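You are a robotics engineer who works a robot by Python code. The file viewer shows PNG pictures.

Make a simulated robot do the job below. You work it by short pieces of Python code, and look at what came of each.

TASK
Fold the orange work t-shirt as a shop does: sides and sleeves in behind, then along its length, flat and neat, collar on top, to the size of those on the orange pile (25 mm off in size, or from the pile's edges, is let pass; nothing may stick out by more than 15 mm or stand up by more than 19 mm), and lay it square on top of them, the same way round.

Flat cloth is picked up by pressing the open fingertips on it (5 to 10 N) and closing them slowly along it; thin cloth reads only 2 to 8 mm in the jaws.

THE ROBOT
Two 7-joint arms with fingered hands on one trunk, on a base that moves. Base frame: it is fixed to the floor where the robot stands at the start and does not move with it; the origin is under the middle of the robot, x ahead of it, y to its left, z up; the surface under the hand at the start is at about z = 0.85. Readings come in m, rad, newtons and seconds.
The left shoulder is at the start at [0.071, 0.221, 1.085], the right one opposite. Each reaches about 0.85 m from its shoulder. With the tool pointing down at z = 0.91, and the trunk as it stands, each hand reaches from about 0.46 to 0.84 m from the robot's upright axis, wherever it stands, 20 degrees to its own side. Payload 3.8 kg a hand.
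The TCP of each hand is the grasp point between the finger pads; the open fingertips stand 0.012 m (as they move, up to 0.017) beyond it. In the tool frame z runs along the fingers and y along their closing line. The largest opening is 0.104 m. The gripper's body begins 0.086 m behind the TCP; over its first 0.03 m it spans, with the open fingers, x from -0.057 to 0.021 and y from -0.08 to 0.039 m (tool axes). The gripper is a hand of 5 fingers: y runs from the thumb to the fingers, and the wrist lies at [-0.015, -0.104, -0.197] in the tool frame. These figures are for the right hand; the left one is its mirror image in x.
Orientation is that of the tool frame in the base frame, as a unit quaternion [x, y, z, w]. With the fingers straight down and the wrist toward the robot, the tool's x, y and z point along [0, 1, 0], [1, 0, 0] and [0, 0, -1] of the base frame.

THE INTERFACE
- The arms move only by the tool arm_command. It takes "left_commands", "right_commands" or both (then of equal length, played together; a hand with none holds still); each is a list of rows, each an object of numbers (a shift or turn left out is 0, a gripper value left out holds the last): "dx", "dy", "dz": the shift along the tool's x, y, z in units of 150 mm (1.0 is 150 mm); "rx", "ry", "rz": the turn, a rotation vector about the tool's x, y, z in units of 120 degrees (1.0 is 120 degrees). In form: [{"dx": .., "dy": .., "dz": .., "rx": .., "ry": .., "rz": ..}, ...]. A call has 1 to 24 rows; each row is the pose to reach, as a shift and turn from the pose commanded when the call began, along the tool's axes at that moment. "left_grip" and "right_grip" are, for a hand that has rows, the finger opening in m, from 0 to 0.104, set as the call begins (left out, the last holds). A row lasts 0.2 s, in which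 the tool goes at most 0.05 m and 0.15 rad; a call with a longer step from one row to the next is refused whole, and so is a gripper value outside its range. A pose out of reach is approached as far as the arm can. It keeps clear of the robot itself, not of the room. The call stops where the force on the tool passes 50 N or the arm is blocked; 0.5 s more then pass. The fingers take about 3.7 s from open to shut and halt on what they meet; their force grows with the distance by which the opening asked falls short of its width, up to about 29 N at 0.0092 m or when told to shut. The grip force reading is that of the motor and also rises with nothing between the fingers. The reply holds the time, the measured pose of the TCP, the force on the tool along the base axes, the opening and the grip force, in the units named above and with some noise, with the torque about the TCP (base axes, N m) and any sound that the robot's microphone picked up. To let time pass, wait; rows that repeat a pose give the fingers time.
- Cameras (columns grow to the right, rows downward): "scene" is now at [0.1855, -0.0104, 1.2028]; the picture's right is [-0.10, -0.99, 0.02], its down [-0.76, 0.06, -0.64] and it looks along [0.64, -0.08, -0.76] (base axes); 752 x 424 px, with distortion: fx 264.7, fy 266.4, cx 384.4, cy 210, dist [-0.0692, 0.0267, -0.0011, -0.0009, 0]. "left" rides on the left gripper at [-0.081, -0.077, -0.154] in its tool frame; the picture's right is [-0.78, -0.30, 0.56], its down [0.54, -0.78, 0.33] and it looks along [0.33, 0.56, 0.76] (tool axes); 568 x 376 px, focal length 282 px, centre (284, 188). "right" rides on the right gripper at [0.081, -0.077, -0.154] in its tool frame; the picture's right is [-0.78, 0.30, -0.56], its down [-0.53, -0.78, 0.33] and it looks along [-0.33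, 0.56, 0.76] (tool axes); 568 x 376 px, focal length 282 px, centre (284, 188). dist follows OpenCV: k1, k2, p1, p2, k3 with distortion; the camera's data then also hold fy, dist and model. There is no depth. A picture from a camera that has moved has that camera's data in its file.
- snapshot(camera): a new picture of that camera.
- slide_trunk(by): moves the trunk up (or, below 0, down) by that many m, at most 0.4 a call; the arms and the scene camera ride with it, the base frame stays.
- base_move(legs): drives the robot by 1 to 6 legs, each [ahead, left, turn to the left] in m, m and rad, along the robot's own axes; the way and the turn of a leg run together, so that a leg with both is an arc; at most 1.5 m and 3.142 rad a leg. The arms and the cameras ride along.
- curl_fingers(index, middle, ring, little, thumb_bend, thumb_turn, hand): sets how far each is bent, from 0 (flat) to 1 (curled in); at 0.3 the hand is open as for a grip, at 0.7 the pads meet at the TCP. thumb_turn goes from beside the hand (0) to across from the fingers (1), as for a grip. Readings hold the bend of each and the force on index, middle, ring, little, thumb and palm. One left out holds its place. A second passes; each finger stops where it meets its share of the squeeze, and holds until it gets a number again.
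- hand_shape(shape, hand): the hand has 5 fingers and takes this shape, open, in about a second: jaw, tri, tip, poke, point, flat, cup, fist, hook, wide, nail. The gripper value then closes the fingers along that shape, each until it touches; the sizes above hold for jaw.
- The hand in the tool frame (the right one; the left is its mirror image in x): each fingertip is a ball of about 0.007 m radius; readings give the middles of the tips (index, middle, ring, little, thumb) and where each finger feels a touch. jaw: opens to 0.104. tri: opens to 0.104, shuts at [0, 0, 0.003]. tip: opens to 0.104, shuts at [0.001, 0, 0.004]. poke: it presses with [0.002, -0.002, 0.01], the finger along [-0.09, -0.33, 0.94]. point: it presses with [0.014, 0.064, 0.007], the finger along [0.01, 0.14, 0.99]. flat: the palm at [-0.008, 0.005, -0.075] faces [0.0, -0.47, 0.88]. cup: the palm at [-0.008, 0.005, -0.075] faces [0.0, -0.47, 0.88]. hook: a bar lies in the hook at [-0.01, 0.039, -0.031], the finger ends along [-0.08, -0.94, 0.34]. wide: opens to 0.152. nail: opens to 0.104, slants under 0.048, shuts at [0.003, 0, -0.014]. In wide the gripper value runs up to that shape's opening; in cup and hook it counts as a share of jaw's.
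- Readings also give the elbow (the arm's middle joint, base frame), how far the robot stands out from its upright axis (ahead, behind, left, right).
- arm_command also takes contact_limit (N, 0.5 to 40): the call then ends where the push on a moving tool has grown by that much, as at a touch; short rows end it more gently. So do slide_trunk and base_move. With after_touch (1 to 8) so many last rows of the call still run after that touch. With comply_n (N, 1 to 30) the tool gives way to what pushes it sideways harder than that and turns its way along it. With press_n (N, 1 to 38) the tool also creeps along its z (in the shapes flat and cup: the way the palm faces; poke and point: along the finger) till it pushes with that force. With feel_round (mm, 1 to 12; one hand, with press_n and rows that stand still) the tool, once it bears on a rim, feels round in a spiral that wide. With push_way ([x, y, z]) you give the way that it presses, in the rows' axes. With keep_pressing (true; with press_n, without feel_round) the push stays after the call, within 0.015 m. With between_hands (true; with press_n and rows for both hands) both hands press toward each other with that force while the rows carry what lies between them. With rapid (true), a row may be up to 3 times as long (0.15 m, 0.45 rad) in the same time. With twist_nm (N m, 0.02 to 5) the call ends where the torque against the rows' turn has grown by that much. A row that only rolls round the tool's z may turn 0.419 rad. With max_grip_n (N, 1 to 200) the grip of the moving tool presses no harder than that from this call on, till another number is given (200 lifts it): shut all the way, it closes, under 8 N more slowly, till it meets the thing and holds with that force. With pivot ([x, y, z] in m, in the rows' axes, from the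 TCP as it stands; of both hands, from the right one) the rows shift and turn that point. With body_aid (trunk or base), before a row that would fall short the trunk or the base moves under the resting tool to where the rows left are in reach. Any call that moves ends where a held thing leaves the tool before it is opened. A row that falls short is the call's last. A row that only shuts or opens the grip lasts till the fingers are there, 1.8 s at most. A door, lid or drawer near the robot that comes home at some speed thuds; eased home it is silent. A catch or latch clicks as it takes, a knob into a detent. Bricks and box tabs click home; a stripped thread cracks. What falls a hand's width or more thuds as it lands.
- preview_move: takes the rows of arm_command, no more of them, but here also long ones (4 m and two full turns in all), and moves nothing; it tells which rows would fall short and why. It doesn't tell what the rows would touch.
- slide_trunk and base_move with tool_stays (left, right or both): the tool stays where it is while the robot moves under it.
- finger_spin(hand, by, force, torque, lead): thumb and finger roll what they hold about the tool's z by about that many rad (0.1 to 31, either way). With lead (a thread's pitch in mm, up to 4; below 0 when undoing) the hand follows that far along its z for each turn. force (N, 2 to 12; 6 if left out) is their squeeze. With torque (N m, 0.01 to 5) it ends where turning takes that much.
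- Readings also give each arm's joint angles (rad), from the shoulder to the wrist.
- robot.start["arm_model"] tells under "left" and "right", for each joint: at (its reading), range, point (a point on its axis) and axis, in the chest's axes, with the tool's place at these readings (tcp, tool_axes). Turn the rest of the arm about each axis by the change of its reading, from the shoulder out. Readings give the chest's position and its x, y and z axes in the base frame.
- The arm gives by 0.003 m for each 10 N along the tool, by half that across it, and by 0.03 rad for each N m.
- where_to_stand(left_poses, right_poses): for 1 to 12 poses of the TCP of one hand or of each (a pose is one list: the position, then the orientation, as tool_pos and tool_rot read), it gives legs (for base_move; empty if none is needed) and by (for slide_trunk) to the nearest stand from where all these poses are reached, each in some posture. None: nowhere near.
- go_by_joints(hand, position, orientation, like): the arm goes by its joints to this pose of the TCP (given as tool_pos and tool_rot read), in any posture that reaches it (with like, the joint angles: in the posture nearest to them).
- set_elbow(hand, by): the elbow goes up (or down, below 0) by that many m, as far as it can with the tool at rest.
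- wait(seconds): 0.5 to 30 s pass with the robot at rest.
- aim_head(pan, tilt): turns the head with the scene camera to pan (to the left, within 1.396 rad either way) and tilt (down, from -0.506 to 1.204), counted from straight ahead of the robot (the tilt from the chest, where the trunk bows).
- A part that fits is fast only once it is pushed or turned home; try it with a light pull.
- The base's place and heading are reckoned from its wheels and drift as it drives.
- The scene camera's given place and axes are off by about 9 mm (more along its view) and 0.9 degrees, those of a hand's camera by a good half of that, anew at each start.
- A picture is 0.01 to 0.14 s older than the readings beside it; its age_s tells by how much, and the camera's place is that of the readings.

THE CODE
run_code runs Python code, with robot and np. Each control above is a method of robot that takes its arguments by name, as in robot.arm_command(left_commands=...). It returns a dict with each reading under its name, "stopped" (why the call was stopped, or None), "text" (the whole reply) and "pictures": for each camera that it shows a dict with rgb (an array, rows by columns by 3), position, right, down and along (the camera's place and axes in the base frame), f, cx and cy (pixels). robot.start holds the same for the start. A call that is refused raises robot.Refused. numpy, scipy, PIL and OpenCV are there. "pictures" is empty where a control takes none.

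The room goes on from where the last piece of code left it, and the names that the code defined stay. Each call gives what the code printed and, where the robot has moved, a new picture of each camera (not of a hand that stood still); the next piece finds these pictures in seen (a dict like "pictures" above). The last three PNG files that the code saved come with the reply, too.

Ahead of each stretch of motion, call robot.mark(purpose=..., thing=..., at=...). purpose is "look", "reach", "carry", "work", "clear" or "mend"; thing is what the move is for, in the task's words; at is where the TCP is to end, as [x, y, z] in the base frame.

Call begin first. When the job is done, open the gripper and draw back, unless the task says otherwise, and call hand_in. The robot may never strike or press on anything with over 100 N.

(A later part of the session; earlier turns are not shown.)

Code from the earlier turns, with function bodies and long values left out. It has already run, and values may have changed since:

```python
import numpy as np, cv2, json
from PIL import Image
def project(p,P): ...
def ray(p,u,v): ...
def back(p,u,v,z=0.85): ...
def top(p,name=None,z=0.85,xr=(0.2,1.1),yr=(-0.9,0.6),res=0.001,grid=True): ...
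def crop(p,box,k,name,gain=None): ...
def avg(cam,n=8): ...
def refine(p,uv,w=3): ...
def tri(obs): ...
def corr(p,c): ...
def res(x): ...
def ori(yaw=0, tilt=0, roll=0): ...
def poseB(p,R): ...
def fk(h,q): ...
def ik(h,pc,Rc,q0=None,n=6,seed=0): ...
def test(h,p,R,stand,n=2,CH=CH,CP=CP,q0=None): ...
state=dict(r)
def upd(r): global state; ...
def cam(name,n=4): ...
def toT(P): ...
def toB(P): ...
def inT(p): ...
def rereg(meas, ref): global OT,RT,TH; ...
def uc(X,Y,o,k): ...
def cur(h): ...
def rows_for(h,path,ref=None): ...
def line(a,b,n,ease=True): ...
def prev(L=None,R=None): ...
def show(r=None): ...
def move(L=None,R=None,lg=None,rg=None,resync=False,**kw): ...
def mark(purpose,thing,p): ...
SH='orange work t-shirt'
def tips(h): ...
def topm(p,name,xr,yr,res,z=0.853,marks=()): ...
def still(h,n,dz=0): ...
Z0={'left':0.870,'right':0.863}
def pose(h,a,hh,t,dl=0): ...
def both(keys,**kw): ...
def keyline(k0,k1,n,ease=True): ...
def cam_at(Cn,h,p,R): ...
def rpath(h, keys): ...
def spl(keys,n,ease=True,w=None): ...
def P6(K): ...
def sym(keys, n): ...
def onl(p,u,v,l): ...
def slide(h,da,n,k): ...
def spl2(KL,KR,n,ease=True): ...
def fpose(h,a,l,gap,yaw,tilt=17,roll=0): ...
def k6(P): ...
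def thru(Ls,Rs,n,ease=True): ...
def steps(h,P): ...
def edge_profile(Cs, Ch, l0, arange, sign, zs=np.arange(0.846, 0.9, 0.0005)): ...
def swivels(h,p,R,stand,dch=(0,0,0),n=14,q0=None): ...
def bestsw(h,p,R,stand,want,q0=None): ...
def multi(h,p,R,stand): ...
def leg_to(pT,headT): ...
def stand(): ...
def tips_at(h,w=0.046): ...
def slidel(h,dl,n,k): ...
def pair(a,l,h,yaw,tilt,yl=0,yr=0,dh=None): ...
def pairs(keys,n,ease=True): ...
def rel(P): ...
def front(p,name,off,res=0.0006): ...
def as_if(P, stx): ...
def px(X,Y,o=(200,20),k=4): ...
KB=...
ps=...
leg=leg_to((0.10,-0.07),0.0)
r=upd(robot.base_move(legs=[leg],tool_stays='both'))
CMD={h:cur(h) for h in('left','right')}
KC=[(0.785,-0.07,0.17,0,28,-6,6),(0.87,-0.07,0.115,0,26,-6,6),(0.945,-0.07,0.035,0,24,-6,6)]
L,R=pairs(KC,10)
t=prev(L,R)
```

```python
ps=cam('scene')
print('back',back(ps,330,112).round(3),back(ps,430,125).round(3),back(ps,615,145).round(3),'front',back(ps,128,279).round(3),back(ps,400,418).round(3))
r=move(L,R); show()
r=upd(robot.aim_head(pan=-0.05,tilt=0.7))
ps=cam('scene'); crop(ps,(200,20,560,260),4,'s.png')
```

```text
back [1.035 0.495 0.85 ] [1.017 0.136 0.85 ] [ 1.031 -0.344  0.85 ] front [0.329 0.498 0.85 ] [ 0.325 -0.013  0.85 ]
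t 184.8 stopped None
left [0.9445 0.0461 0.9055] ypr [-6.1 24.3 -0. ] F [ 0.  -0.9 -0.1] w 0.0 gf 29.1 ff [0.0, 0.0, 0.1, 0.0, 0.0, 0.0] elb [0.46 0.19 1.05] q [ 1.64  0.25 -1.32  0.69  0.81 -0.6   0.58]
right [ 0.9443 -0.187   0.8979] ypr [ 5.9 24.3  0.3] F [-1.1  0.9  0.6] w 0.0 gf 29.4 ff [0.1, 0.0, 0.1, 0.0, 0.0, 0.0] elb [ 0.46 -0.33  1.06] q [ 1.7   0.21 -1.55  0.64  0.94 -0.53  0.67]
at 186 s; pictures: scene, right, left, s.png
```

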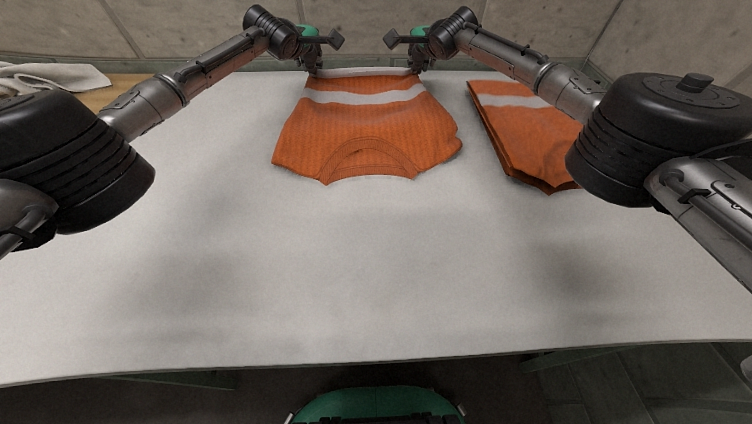

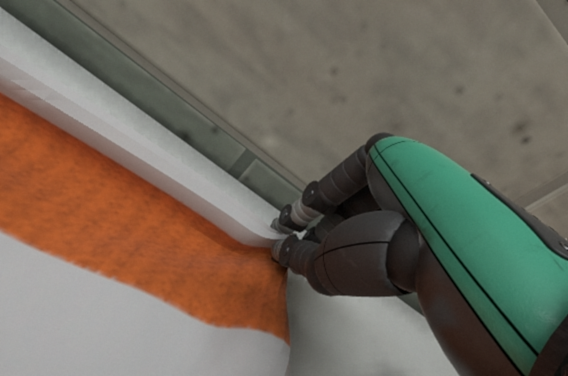

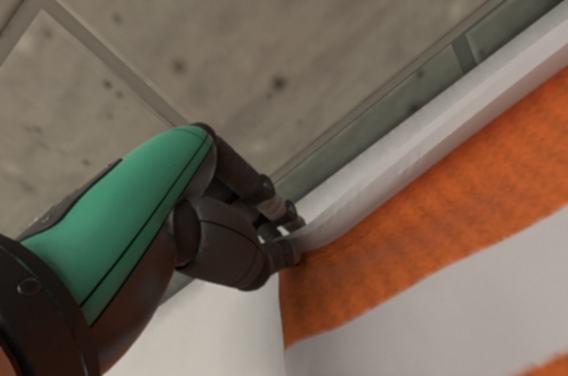

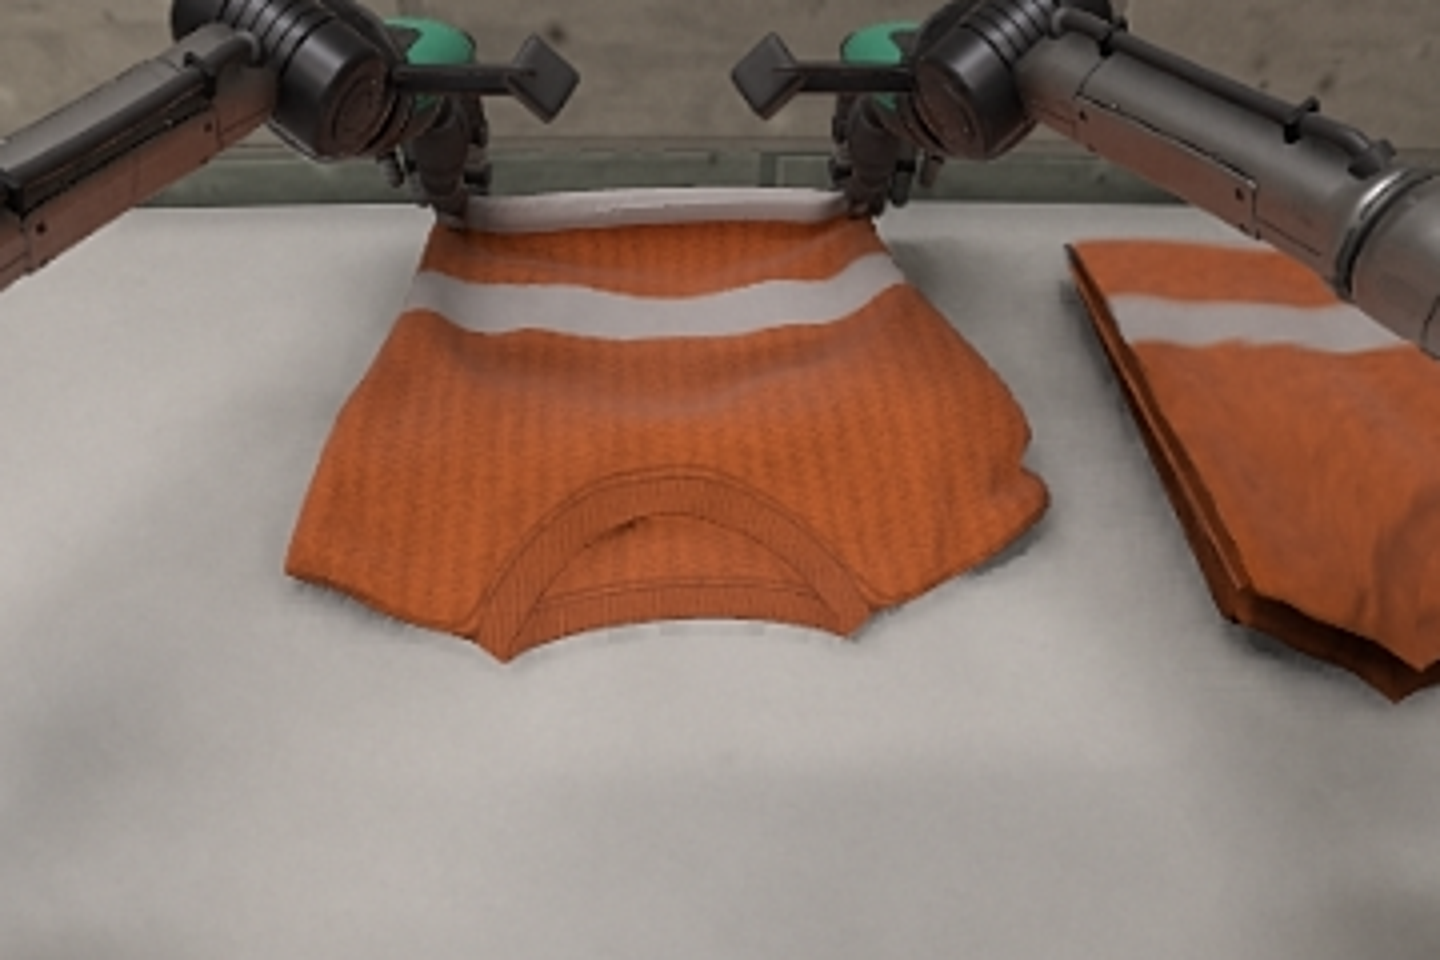

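```python
o=(200,20)
for k,(X,Y,z) in {'Ltip':(505,662,.853),'Rtip':(850,637,.853),'Lseam':(472,638,.856),'Rseam':(878,608,.856),'Lsh':(287,572,.862),'Rsh':(1045,515,.865),'Lmid':(340,415,.875),'Rmid':(1028,440,.875)}.items():
    print(k,back(ps,*px(X,Y,o),z).round(3))
def camoff(h,yaw,tilt,roll=0):
    c=np.array([0.081*(1 if h=='right' else -1),-0.077,-0.154]); return ori(yaw,tilt,roll).apply(c)
for y,t,ro in [(6,24,0),(22,0,0),(25,0,0),(25,0,6),(20,0,10),(30,0,6),(15,25,10),(10,25,15),(20,25,6)]:
    print(y,t,ro,camoff('right',y,t,ro).round(3),camoff('left',-y,t,-ro).round(3))
# camera housing size from this picture
pc=cur('right')[0]+camoff('right',6,24); print(project(ps,pc)[0],px(765,75,o),project(ps,pc)[1], 70/4/264.7*project(ps,pc)[1])
print(tips('right')-cur('right')[0])
```

```text
Ltip [ 0.601 -0.004  0.853]
Rtip [ 0.611 -0.158  0.853]
Lseam [0.613 0.011 0.856]
Rseam [ 0.626 -0.173  0.856]
Lsh [0.652 0.099 0.862]
Rsh [ 0.679 -0.262  0.865]
Lmid [0.755 0.089 0.875]
Rmid [ 0.726 -0.262  0.875]
6 24 0 [-0.141  0.067  0.109] [-0.141 -0.067  0.109]
22 0 0 [-0.102  0.046  0.154] [-0.102 -0.046  0.154]
25 0 0 [-0.104  0.041  0.154] [-0.104 -0.041  0.154]
25 0 6 [-0.097  0.026  0.162] [-0.097 -0.026  0.162]
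20 0 10 [-0.09   0.023  0.166] [-0.09  -0.023  0.166]
30 0 6 [-0.099  0.017  0.162] [-0.099 -0.017  0.162]
15 25 10 [-0.149  0.015  0.118] [-0.149 -0.015  0.118]
10 25 15 [-0.146  0.013  0.121] [-0.146 -0.013  0.121]
20 25 6 [-0.152  0.013  0.114] [-0.152 -0.013  0.114]
[387.48960589  43.08484805] (390.875, 38.375) 0.47038504203794634 0.031098368854038765
[[ 0.01125194  0.00853732 -0.00088197]
 [-0.00560603 -0.01164618 -0.00270533]
 [ 0.00323432 -0.02630171 -0.00110419]
 [ 0.00113126 -0.04326582  0.01187642]
 [-0.0028875   0.00212447 -0.00465177]]
at 186 s; pictures: none, as the robot has not moved
```

```python
mark('clear',SH,(0.95,-0.07,0.97))
r=move(still('left',5),still('right',5),lg=0.036,rg=0.036); show()
HL=(np.array([0.634,-0.001,Z0['left']+0.05]),ori(-24,0)); HR=(np.array([0.644,-0.160,Z0['right']+0.05]),ori(24,0))
l1,r1=pair(0.953,-0.07,0.06,0,24,-6,6,0.122); l2,r2=pair(0.93,-0.07,0.11,0,22,-8,8,0.122); l3,r3=pair(0.76,-0.075,0.115,0,10,-18,18,0.095)
L,R=thru([l1,l2,l3,HL],[r1,r2,r3,HR],18); print(steps('left',L),steps('right',R)); t=prev(L,R); print(t[:300])
if t.startswith('every'):
    mark('reach',SH,(0.64,-0.08,0.87))
    r=move(L,R); show()
    ps=cam('scene'); crop(ps,(200,20,560,260),4,'s.png')
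```

```text
t 188.0 stopped None
left [0.9451 0.0471 0.9046] ypr [-6.2 24.2  0. ] F [ 0.1 -0.2  0. ] w 0.036 gf 0.1 ff [0.1, 0.0, 0.0, 0.1, 0.1, 0.1] elb [0.46 0.19 1.04] q [ 1.63  0.25 -1.32  0.69  0.81 -0.6   0.58]
right [ 0.9447 -0.1875  0.8973] ypr [ 6.  23.7  0.1] F [-0.9  0.1  0.6] w 0.0381 gf 0.1 ff [0.0, 0.0, 0.1, 0.1, 0.0, 0.0] elb [ 0.46 -0.33  1.06] q [ 1.7   0.2  -1.54  0.62  0.96 -0.54  0.64]
(np.float64(0.031), 0.047) (np.float64(0.031), 0.047)
every row is in reach
left fingertips at the last pose, as now bent (base frame): [[0.606, -0.247, 0.916], [0.619, -0.236, 0.916], [0.63, -0.225, 0.92], [0.643, -0.215, 0.932], [0.573, -0.206, 0.917]]
right fingertips at the last pose, as now bent (base frame): [[0.57, -0.37, 0.909], [0.571, -0.387,
t 192.0 stopped None
left [ 0.6338 -0.0013  0.9202] ypr [-24.    0.2   0.2] F [ 0.2  0.1 -0.3] w 0.036 gf 0.1 ff [0.0, 0.0, 0.0, 0.0, 0.1, 0.0] elb [0.39 0.34 1.06] q [ 1.66  0.83 -1.32  2.01  1.1  -1.27  0.78]
right [ 0.6432 -0.1602  0.9128] ypr [23.9  0.2  0.3] F [ 0.3 -0.2  0.5] w 0.0381 gf 0.1 ff [0.1, 0.0, 0.0, 0.0, 0.1, 0.1] elb [ 0.38 -0.5   1.1 ] q [ 1.86  0.85 -1.57  1.97  1.19 -1.12  0.79]
at 192 s; pictures: scene, right, left, s.png
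```

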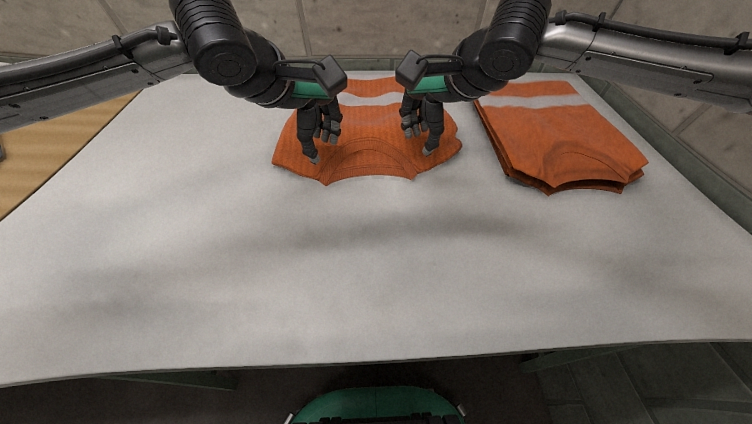

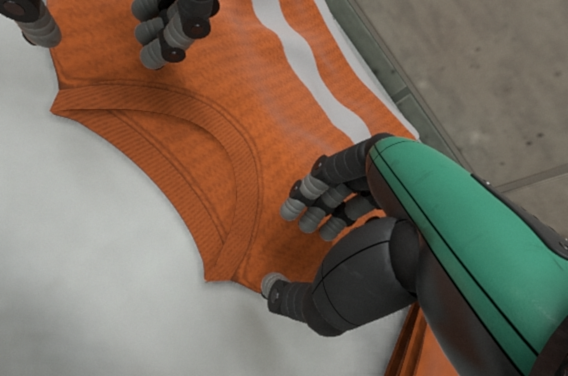

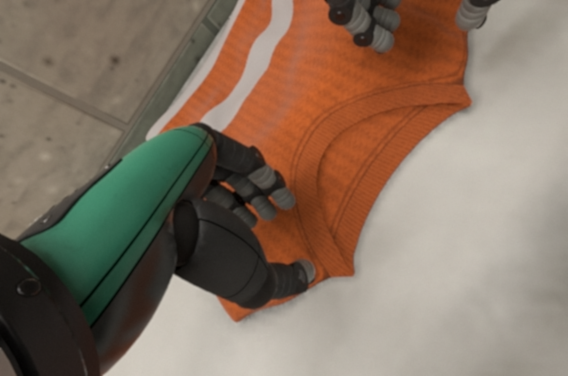

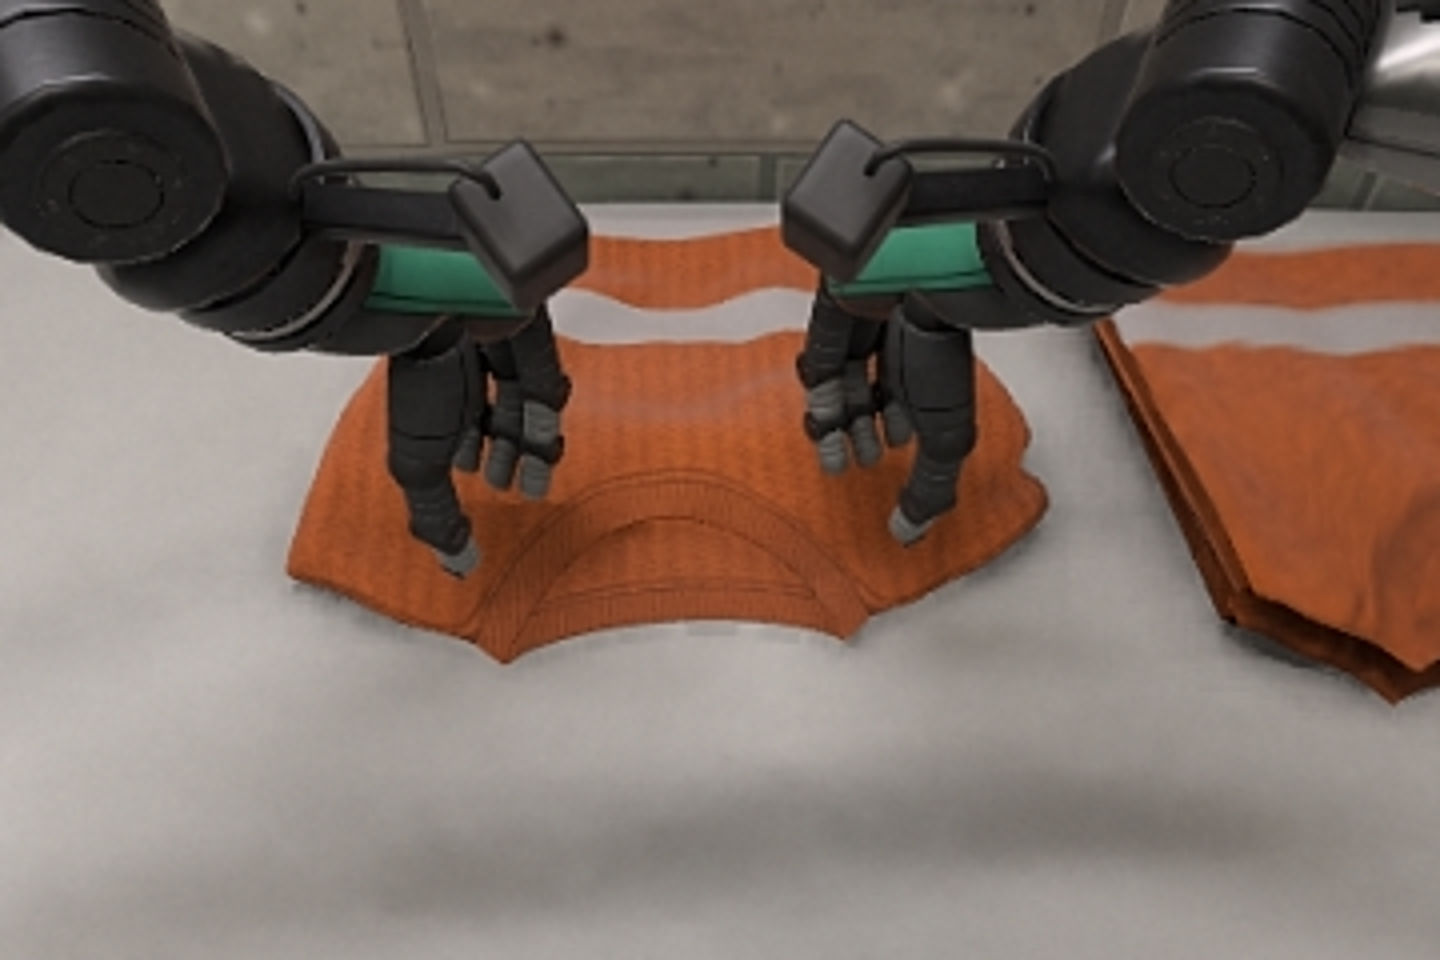

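```python
pl=cam('left'); pr=cam('right'); 
print('Ltip',back(pl,354,276,.853).round(3),back(pr,50,112,.853).round(3),tri([(pl,(354,276)),(pr,(50,112))]).round(3))
print('Rtip',back(pr,205,282,.853).round(3),back(pl,471,104,.853).round(3),tri([(pl,(471,104)),(pr,(205,282))]).round(3))
print('Lseam',back(pl,325,281,.855).round(3),'Rseam',back(pr,235,281,.855).round(3))
for h in('left','right'): print(h,tips(h).round(3))
ims=[top(p,None,z=0.87,xr=(0.55,1.05),yr=(-0.32,0.16),res=0.0009) for p in (pl,pr,ps)]
Image.fromarray(np.hstack(ims)).save('t.png')
```

```text
Ltip [ 0.604 -0.001  0.853] [ 0.601 -0.     0.853] [ 0.601 -0.002  0.857]
Rtip [ 0.611 -0.158  0.853] [ 0.615 -0.156  0.853] [ 0.615 -0.158  0.849]
Lseam [0.619 0.018 0.855] Rseam [ 0.628 -0.173  0.855]
left [[ 0.654 -0.017  0.916]
 [ 0.662 -0.001  0.917]
 [ 0.669  0.012  0.92 ]
 [ 0.677  0.027  0.932]
 [ 0.609  0.01   0.917]]
right [[ 0.663 -0.144  0.908]
 [ 0.671 -0.16   0.909]
 [ 0.678 -0.174  0.912]
 [ 0.686 -0.188  0.925]
 [ 0.619 -0.171  0.909]]
at 192 s; pictures: t.png
```

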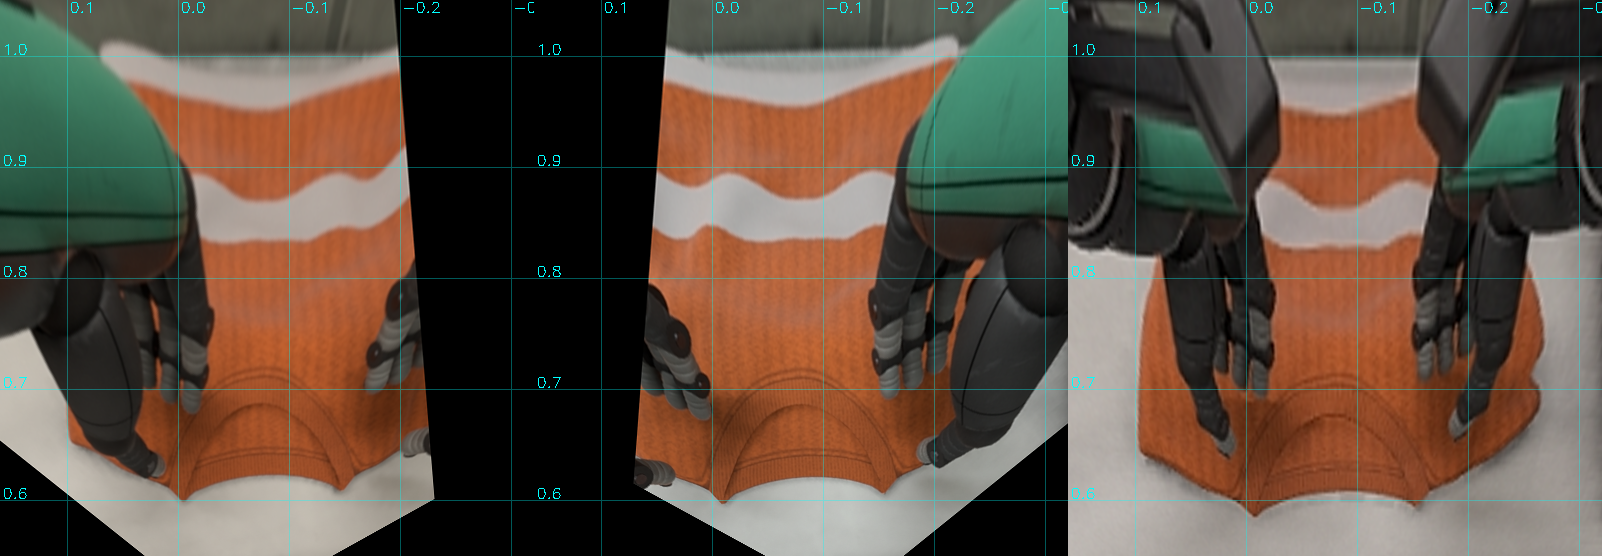

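```python
PL=(np.array([0.637,-0.005,Z0['left']+0.005]),ori(-24,0)); PR=(np.array([0.648,-0.155,Z0['right']+0.005]),ori(24,0))
L,R=thru([PL],[PR],5)
r=move(L,R,lg=0.031,rg=0.031); show()
r=move(still('left',4),still('right',4),press_n=7,resync=True); show()
for h in('left','right'): print(h,tips(h).round(3))
```

```text
t 193.5 stopped None
left [ 0.6371 -0.0055  0.8747] ypr [-23.9   0.1   0.1] F [-0.  -0.2 -0.2] w 0.0297 gf 0.0 ff [0.0, 0.0, 0.0, 0.0, 0.0, 0.0] elb [0.39 0.34 1.04] q [ 1.57  0.82 -1.36  2.    1.   -1.2   0.8 ]
right [ 0.6473 -0.1551  0.8681] ypr [23.9  0.1  0.2] F [-0.2 -0.2  0.4] w 0.0309 gf 0.1 ff [0.0, 0.1, 0.1, 0.0, 0.0, 0.0] elb [ 0.39 -0.49  1.08] q [ 1.77  0.83 -1.6   1.95  1.09 -1.05  0.83]
t 194.9 stopped None
left [ 0.637  -0.0058  0.8688] ypr [-23.9   0.6   0.2] F [1.1 0.5 7.1] w 0.03 gf 0.0 ff [0.0, 0.0, 0.0, 0.0, 0.0, 0.0] elb [0.39 0.34 1.04] q [ 1.56  0.82 -1.37  2.    0.98 -1.19  0.81]
right [ 0.6477 -0.1549  0.8617] ypr [23.9  0.3 -0. ] F [ 0.3 -0.4  6.4] w 0.0318 gf 0.1 ff [0.0, 0.1, 0.0, 0.0, 0.0, 0.0] elb [ 0.39 -0.49  1.08] q [ 1.76  0.83 -1.61  1.95  1.06 -1.04  0.83]
left [[ 0.655 -0.02   0.865]
 [ 0.662 -0.004  0.866]
 [ 0.669  0.009  0.869]
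 [ 0.677  0.023  0.882]
 [ 0.615  0.004  0.866]]
right [[ 0.666 -0.14   0.858]
 [ 0.673 -0.156  0.859]
 [ 0.68  -0.17   0.862]
 [ 0.689 -0.184  0.874]
 [ 0.626 -0.166  0.859]]
at 195 s; pictures: scene, right, left
```

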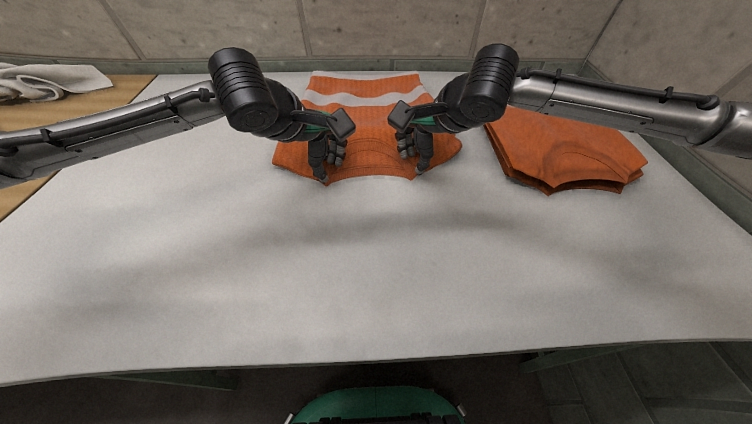

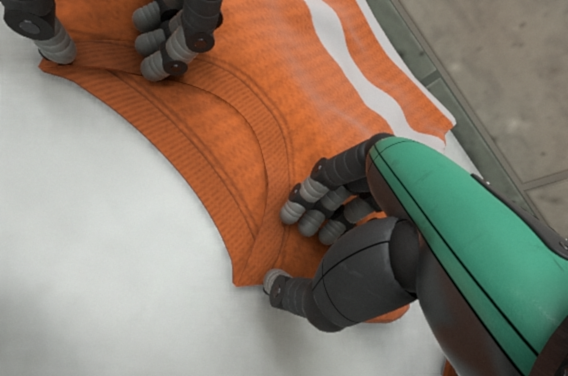

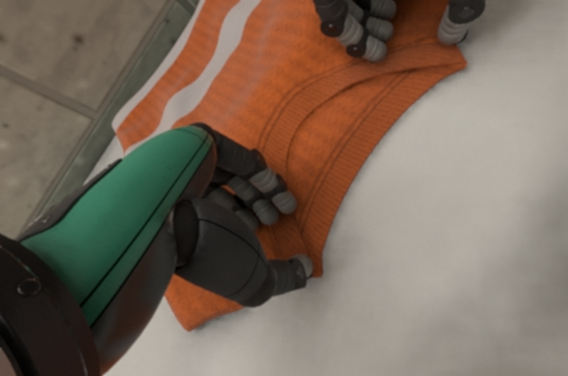

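```python
mark('mend',SH,(0.67,-0.08,0.95))
r=move(still('left',8),still('right',8),lg=0.0,rg=0.0,press_n=7,resync=True); show()
l1=(CMD['left'][0]+[0.002,0,0.02],ori(-24,2)); r1=(CMD['right'][0]+[0.002,0,0.02],ori(24,2))
l2=(np.array([0.665,-0.005,0.87+0.10]),ori(-22,8)); r2=(np.array([0.672,-0.155,0.863+0.10]),ori(22,8))
L,R=thru([l1,l2],[r1,r2],8)
r=move(L,R); show()
ps=cam('scene'); crop(ps,(200,20,560,260),4,'s.png')
```

```text
t 198.5 stopped None
left [ 0.6372 -0.0059  0.8676] ypr [-23.9   0.7   0.1] F [1.5 0.5 8. ] w 0.0 gf 29.3 ff [0.1, 0.0, 0.2, 0.0, 0.0, 0.0] elb [0.39 0.34 1.04] q [ 1.56  0.82 -1.37  1.99  0.98 -1.19  0.81]
right [ 0.6469 -0.1551  0.8632] ypr [24.1  0.2  0.2] F [-0.5  0.   6.6] w 0.0 gf 29.1 ff [0.0, 0.0, 0.0, 0.1, 0.1, 0.0] elb [ 0.39 -0.49  1.07] q [ 1.76  0.83 -1.6   1.95  1.07 -1.05  0.83]
t 201.3 stopped None
left [ 0.666  -0.0051  0.9648] ypr [-22.    7.2  -0. ] F [-0.2 -0.4 -0.2] w 0.0 gf 2.1 ff [0.1, 0.0, 0.0, 0.0, 0.1, 0.1] elb [0.39 0.34 1.07] q [ 1.69  0.81 -1.26  1.96  1.06 -1.25  0.78]
right [ 0.673 -0.154  0.958] ypr [22.1  7.7 -0.2] F [-0.   0.1  0.3] w 0.0 gf 3.2 ff [0.1, 0.1, 0.0, 0.1, 0.0, 0.1] elb [ 0.38 -0.49  1.1 ] q [ 1.88  0.84 -1.51  1.94  1.13 -1.1   0.83]
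at 201 s; pictures: scene, right, left, s.png
```

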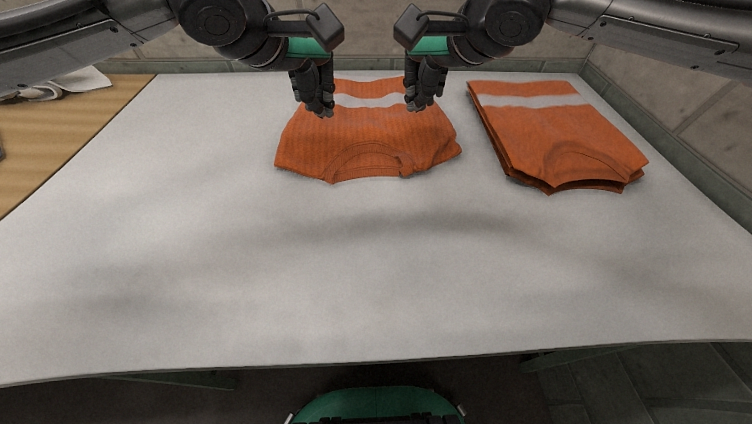

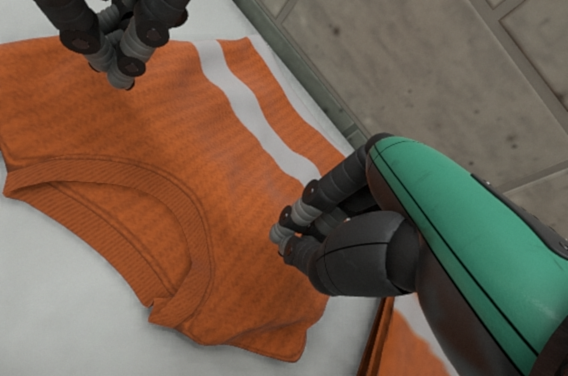

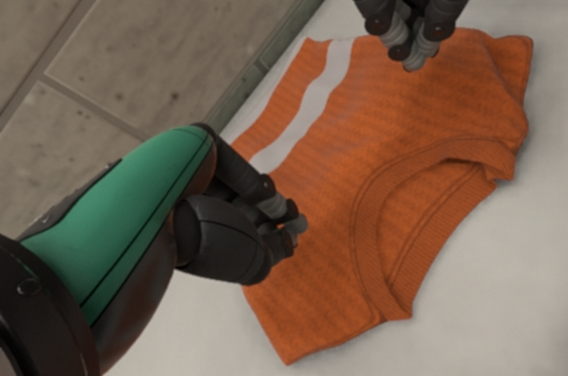

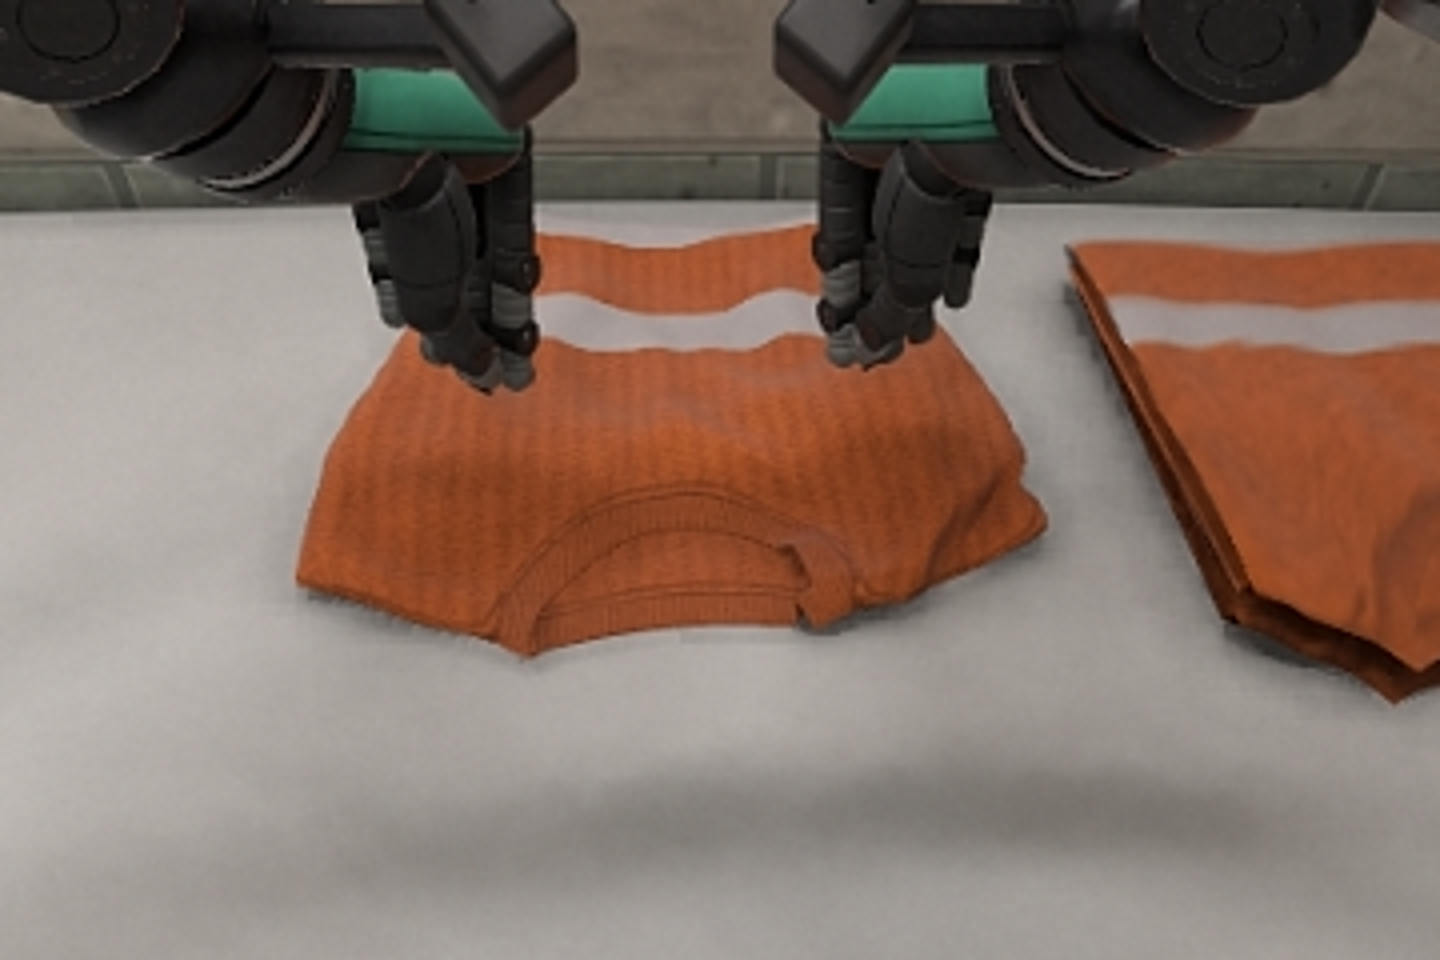

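```python
print(r['text'][:600]) 
pl=cam('left',8); pr=cam('right',8)
crop(pr,(90,200,340,376),5,'r.png',gain=1.6); crop(pl,(350,20,568,240),4,'l.png',gain=1.6)
ims=[top(p,None,z=0.856,xr=(0.56,0.80),yr=(-0.30,0.14),res=0.0006) for p in (pl,pr)]
Image.fromarray(np.hstack(ims)).save('t.png')
```

```text
time: 201.3
left_tool_pos: [0.621, -0.2406, 0.9648]
left_tool_rot: [0.915, 0.399, 0.025, 0.058]
left_ft_force: [-0.3, -0.3, -0.2]
left_ft_torque: [0.03, -0.04, 0.03]
left_gripper_width: 0.0
left_gripper_force: 2.1
left_shape: jaw
left_bend: [0.69, 0.71, 0.71, 0.71, 0.73, 1.0]
left_finger forces: [0.1, 0.0, 0.0, 0.0, 0.1, 0.1]
left_fingertips: [[-0.0079, 0.0042, 0.0057], [0.0119, 0.0036, 0.0042], [0.0269, 0.0032, 0.0], [0.0432, 0.0059, -0.0118], [0.0022, -0.0025, -0.0001]]
left_joint angles: [1.688, 0.806, -1.264, 1.958, 1.059, -1.248, 0.785]
left_elbow: [0.489, 0.1741, 1.068]
right_tool_pos: [
at 201 s; pictures: r.png, l.png, t.png
```

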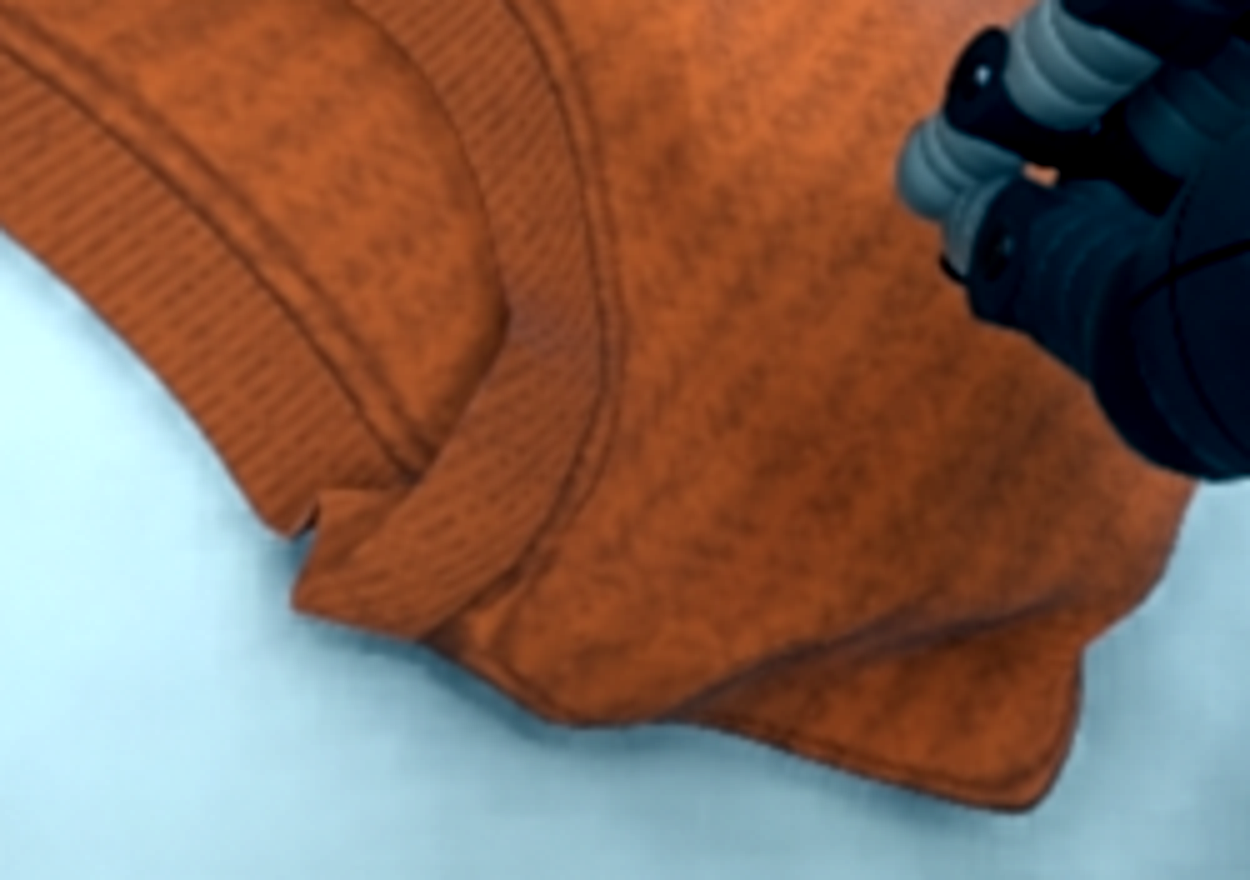

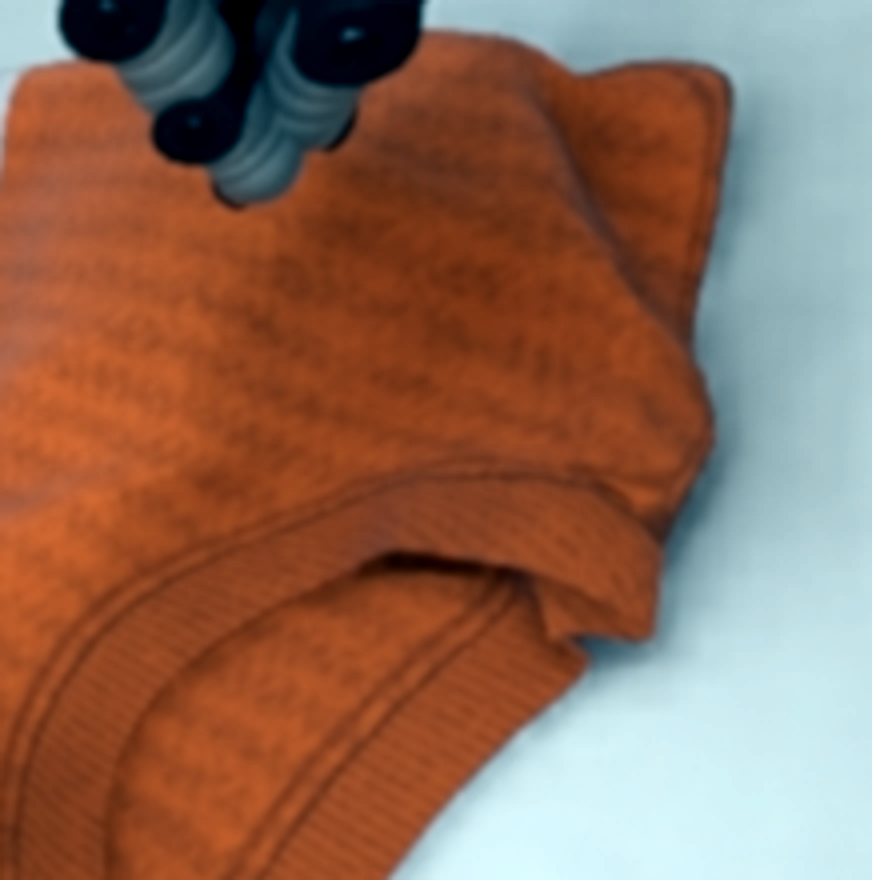

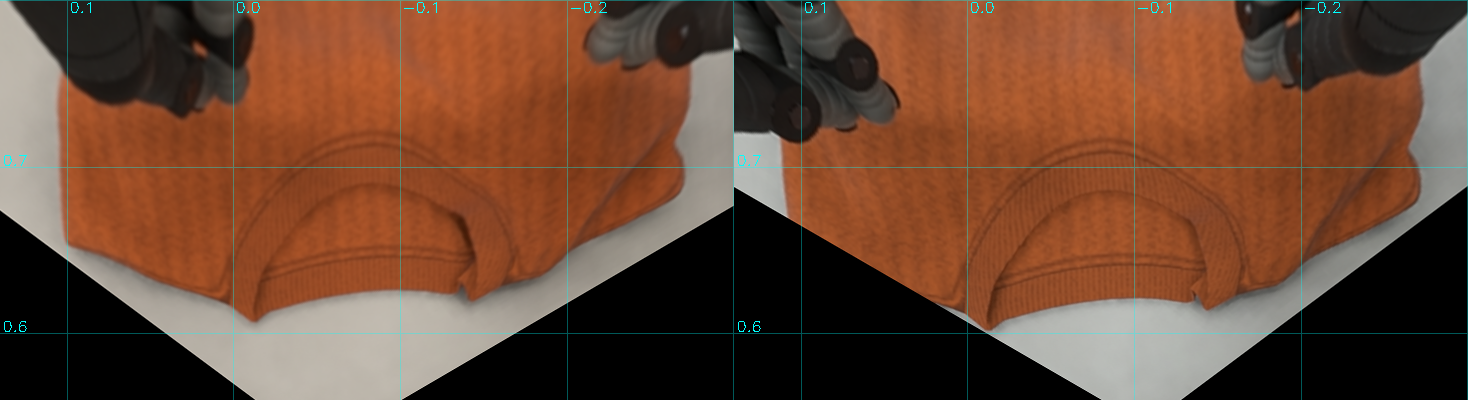

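```python
print(r['text'][600:])
mark('mend',SH,(0.66,-0.08,0.87))
PL=(np.array([0.659,0.016,Z0['left']+0.006]),ori(-14,0)); PR=(np.array([0.667,-0.177,Z0['right']+0.006]),ori(14,0))
l1=(PL[0]+[0,0,0.04],PL[1]); r1=(PR[0]+[0,0,0.04],PR[1])
L,R=thru([l1,PL],[r1,PR],10); print(steps('left',L),steps('right',R))
r=move(L,R,lg=0.047,rg=0.047); show()
for h in('left','right'): print(h,tips(h).round(3))
```

```text
0.5745, -0.3823, 0.958]
right_tool_rot: [0.698, 0.713, 0.047, 0.048]
right_ft_force: [0.0, 0.1, 0.3]
right_ft_torque: [-0.03, 0.03, -0.02]
right_gripper_width: 0.0
right_gripper_force: 3.2
right_shape: jaw
right_bend: [0.68, 0.72, 0.71, 0.71, 0.7, 1.0]
right_finger forces: [0.1, 0.1, 0.0, 0.1, 0.0, 0.1]
right_fingertips: [[0.0072, 0.0061, 0.0051], [-0.0105, 0.0014, 0.0029], [-0.0277, 0.0044, 0.0], [-0.0424, 0.0052, -0.0122], [-0.0013, 0.001, 0.0009]]
right_joint angles: [1.88, 0.836, -1.506, 1.939, 1.126, -1.101, 0.829]
right_elbow: [0.1838, -0.5982, 1.104]
left joints allow a turn about the tool's z of: [3.142, -2.618]
right joints allow a turn about the tool's z of: [2.618, -3.142]
trunk travel left (down, up): [-0.167, 0.289]
robot x, y, heading: [0.0629, -0.1014, -0.368]
stands out: [0.62, 0.36, 0.48, 0.48]
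chest position: [0.0969, -0.1165, 1.0908]
chest axes: [[0.9104, -0.3519, -0.2173], [0.3606, 0.9327, 0.0], [0.2027, -0.0783, 0.9761]]
head pan, tilt: [-0.049, 0.7]
(np.float64(0.011), 0.044) (np.float64(0.011), 0.046)
t 203.7 stopped None
left [0.6594 0.0165 0.8756] ypr [-14.2   0.4   0.2] F [ 0.2 -0.5  0.2] w 0.0471 gf 0.1 ff [0.1, 0.0, 0.1, 0.0, 0.0, 0.0] elb [0.39 0.34 1.04] q [ 1.58  0.82 -1.37  1.95  0.95 -1.26  0.92]
right [ 0.6678 -0.1774  0.8688] ypr [14.1  0.2  0. ] F [0.2 0.1 0.8] w 0.0462 gf 0.0 ff [0.0, 0.0, 0.0, 0.0, 0.0, 0.0] elb [ 0.39 -0.49  1.08] q [ 1.78  0.83 -1.6   1.91  1.03 -1.12  0.96]
left [[0.687 0.003 0.872]
 [0.692 0.02  0.872]
 [0.696 0.035 0.876]
 [0.701 0.048 0.888]
 [0.629 0.025 0.872]]
right [[ 0.697 -0.162  0.863]
 [ 0.701 -0.18   0.866]
 [ 0.705 -0.197  0.868]
 [ 0.71  -0.212  0.881]
 [ 0.636 -0.185  0.865]]
at 204 s; pictures: scene, right, left
```

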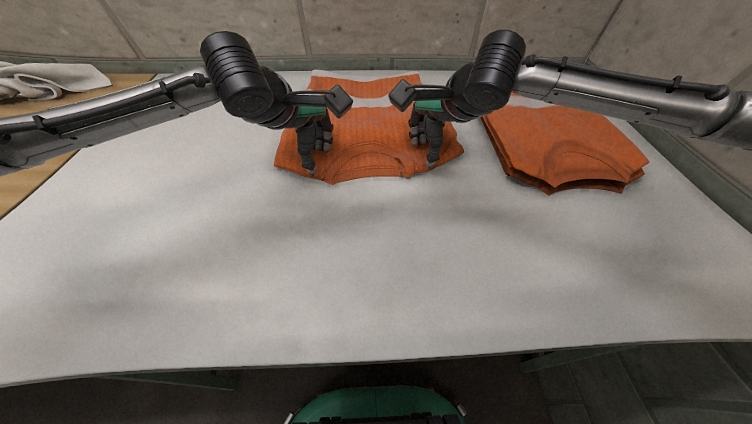

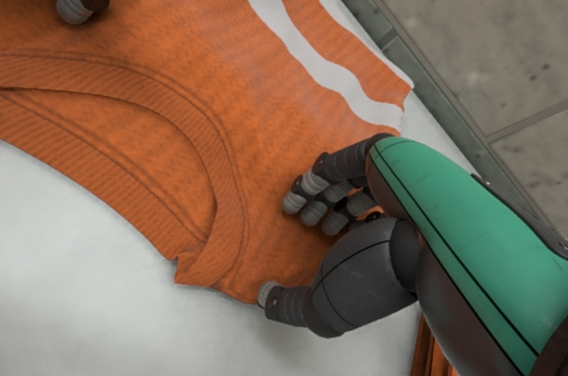

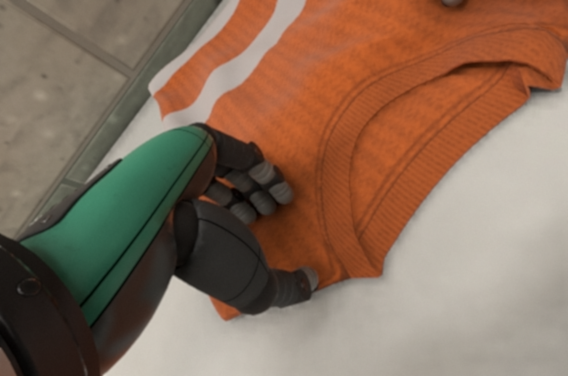

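```python
PL=(np.array([0.664,0.015,Z0['left']+0.002]),ori(-14,0)); PR=(np.array([0.672,-0.177,Z0['right']+0.002]),ori(14,0))
L,R=thru([PL],[PR],2); r=move(L,R)
r=move(still('left',3),still('right',3),press_n=7,resync=True); show()
r=move(still('left',10),still('right',10),lg=0.0,rg=0.0,press_n=7,resync=True); show()
pl=cam('left',2); pr=cam('right',2); Image.fromarray(np.hstack([pl['rgb'],pr['rgb']])).save('h.png')
l1=(CMD['left'][0]+[0.003,-0.002,0.02],ori(-14,1)); r1=(CMD['right'][0]+[0.003,0.002,0.02],ori(14,1))
l2=(np.array([0.685,0.012,0.87+0.07]),ori(-14,5)); r2=(np.array([0.691,-0.174,0.863+0.07]),ori(14,5))
L,R=thru([l1,l2],[r1,r2],8)
r=move(L,R); show()
ps=cam('scene'); crop(ps,(200,20,560,260),4,'s.png')
```

```text
t 205.9 stopped None
left [0.6641 0.0143 0.8703] ypr [-14.4   0.5   0.1] F [-0.3 -0.   4.7] w 0.0474 gf 0.0 ff [0.2, 0.0, 0.0, 0.1, 0.1, 0.0] elb [0.39 0.33 1.04] q [ 1.57  0.8  -1.37  1.92  0.94 -1.24  0.92]
right [ 0.672  -0.1779  0.8645] ypr [14.1  0.7 -0.1] F [-0.2 -0.5  5.5] w 0.0456 gf 0.0 ff [0.1, 0.1, 0.0, 0.1, 0.1, 0.0] elb [ 0.39 -0.49  1.08] q [ 1.76  0.82 -1.6   1.89  1.01 -1.11  0.96]
t 210.5 stopped None
left [0.6635 0.0142 0.8705] ypr [-14.5   0.4   0. ] F [ 0.1 -1.9  7. ] w 0.0 gf 28.6 ff [0.1, 0.0, 0.1, 0.0, 0.1, 0.0] elb [0.39 0.33 1.04] q [ 1.57  0.8  -1.37  1.92  0.94 -1.24  0.92]
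right [ 0.6717 -0.1769  0.863 ] ypr [14.2  0.5  0. ] F [0.2 0.8 6.8] w 0.0 gf 29.2 ff [0.0, 0.1, 0.1, 0.1, 0.2, 0.0] elb [ 0.39 -0.49  1.07] q [ 1.76  0.82 -1.6   1.89  1.01 -1.11  0.96]
t 212.7 stopped None
left [0.6856 0.0125 0.9363] ypr [-13.4   4.7  -0. ] F [ 0.1 -0.3 -0.2] w 0.0 gf 3.2 ff [0.0, 0.1, 0.1, 0.0, 0.0, 0.1] elb [0.4  0.33 1.06] q [ 1.65  0.77 -1.29  1.89  0.98 -1.3   0.88]
right [ 0.6917 -0.1745  0.9278] ypr [13.7  4.7  0.1] F [-0.5  0.4  0. ] w 0.0 gf 28.9 ff [0.0, 0.1, 0.0, 0.1, 0.0, 0.0] elb [ 0.39 -0.49  1.09] q [ 1.84  0.81 -1.54  1.86  1.07 -1.14  0.92]
at 213 s; pictures: scene, right, left, h.png, s.png
```

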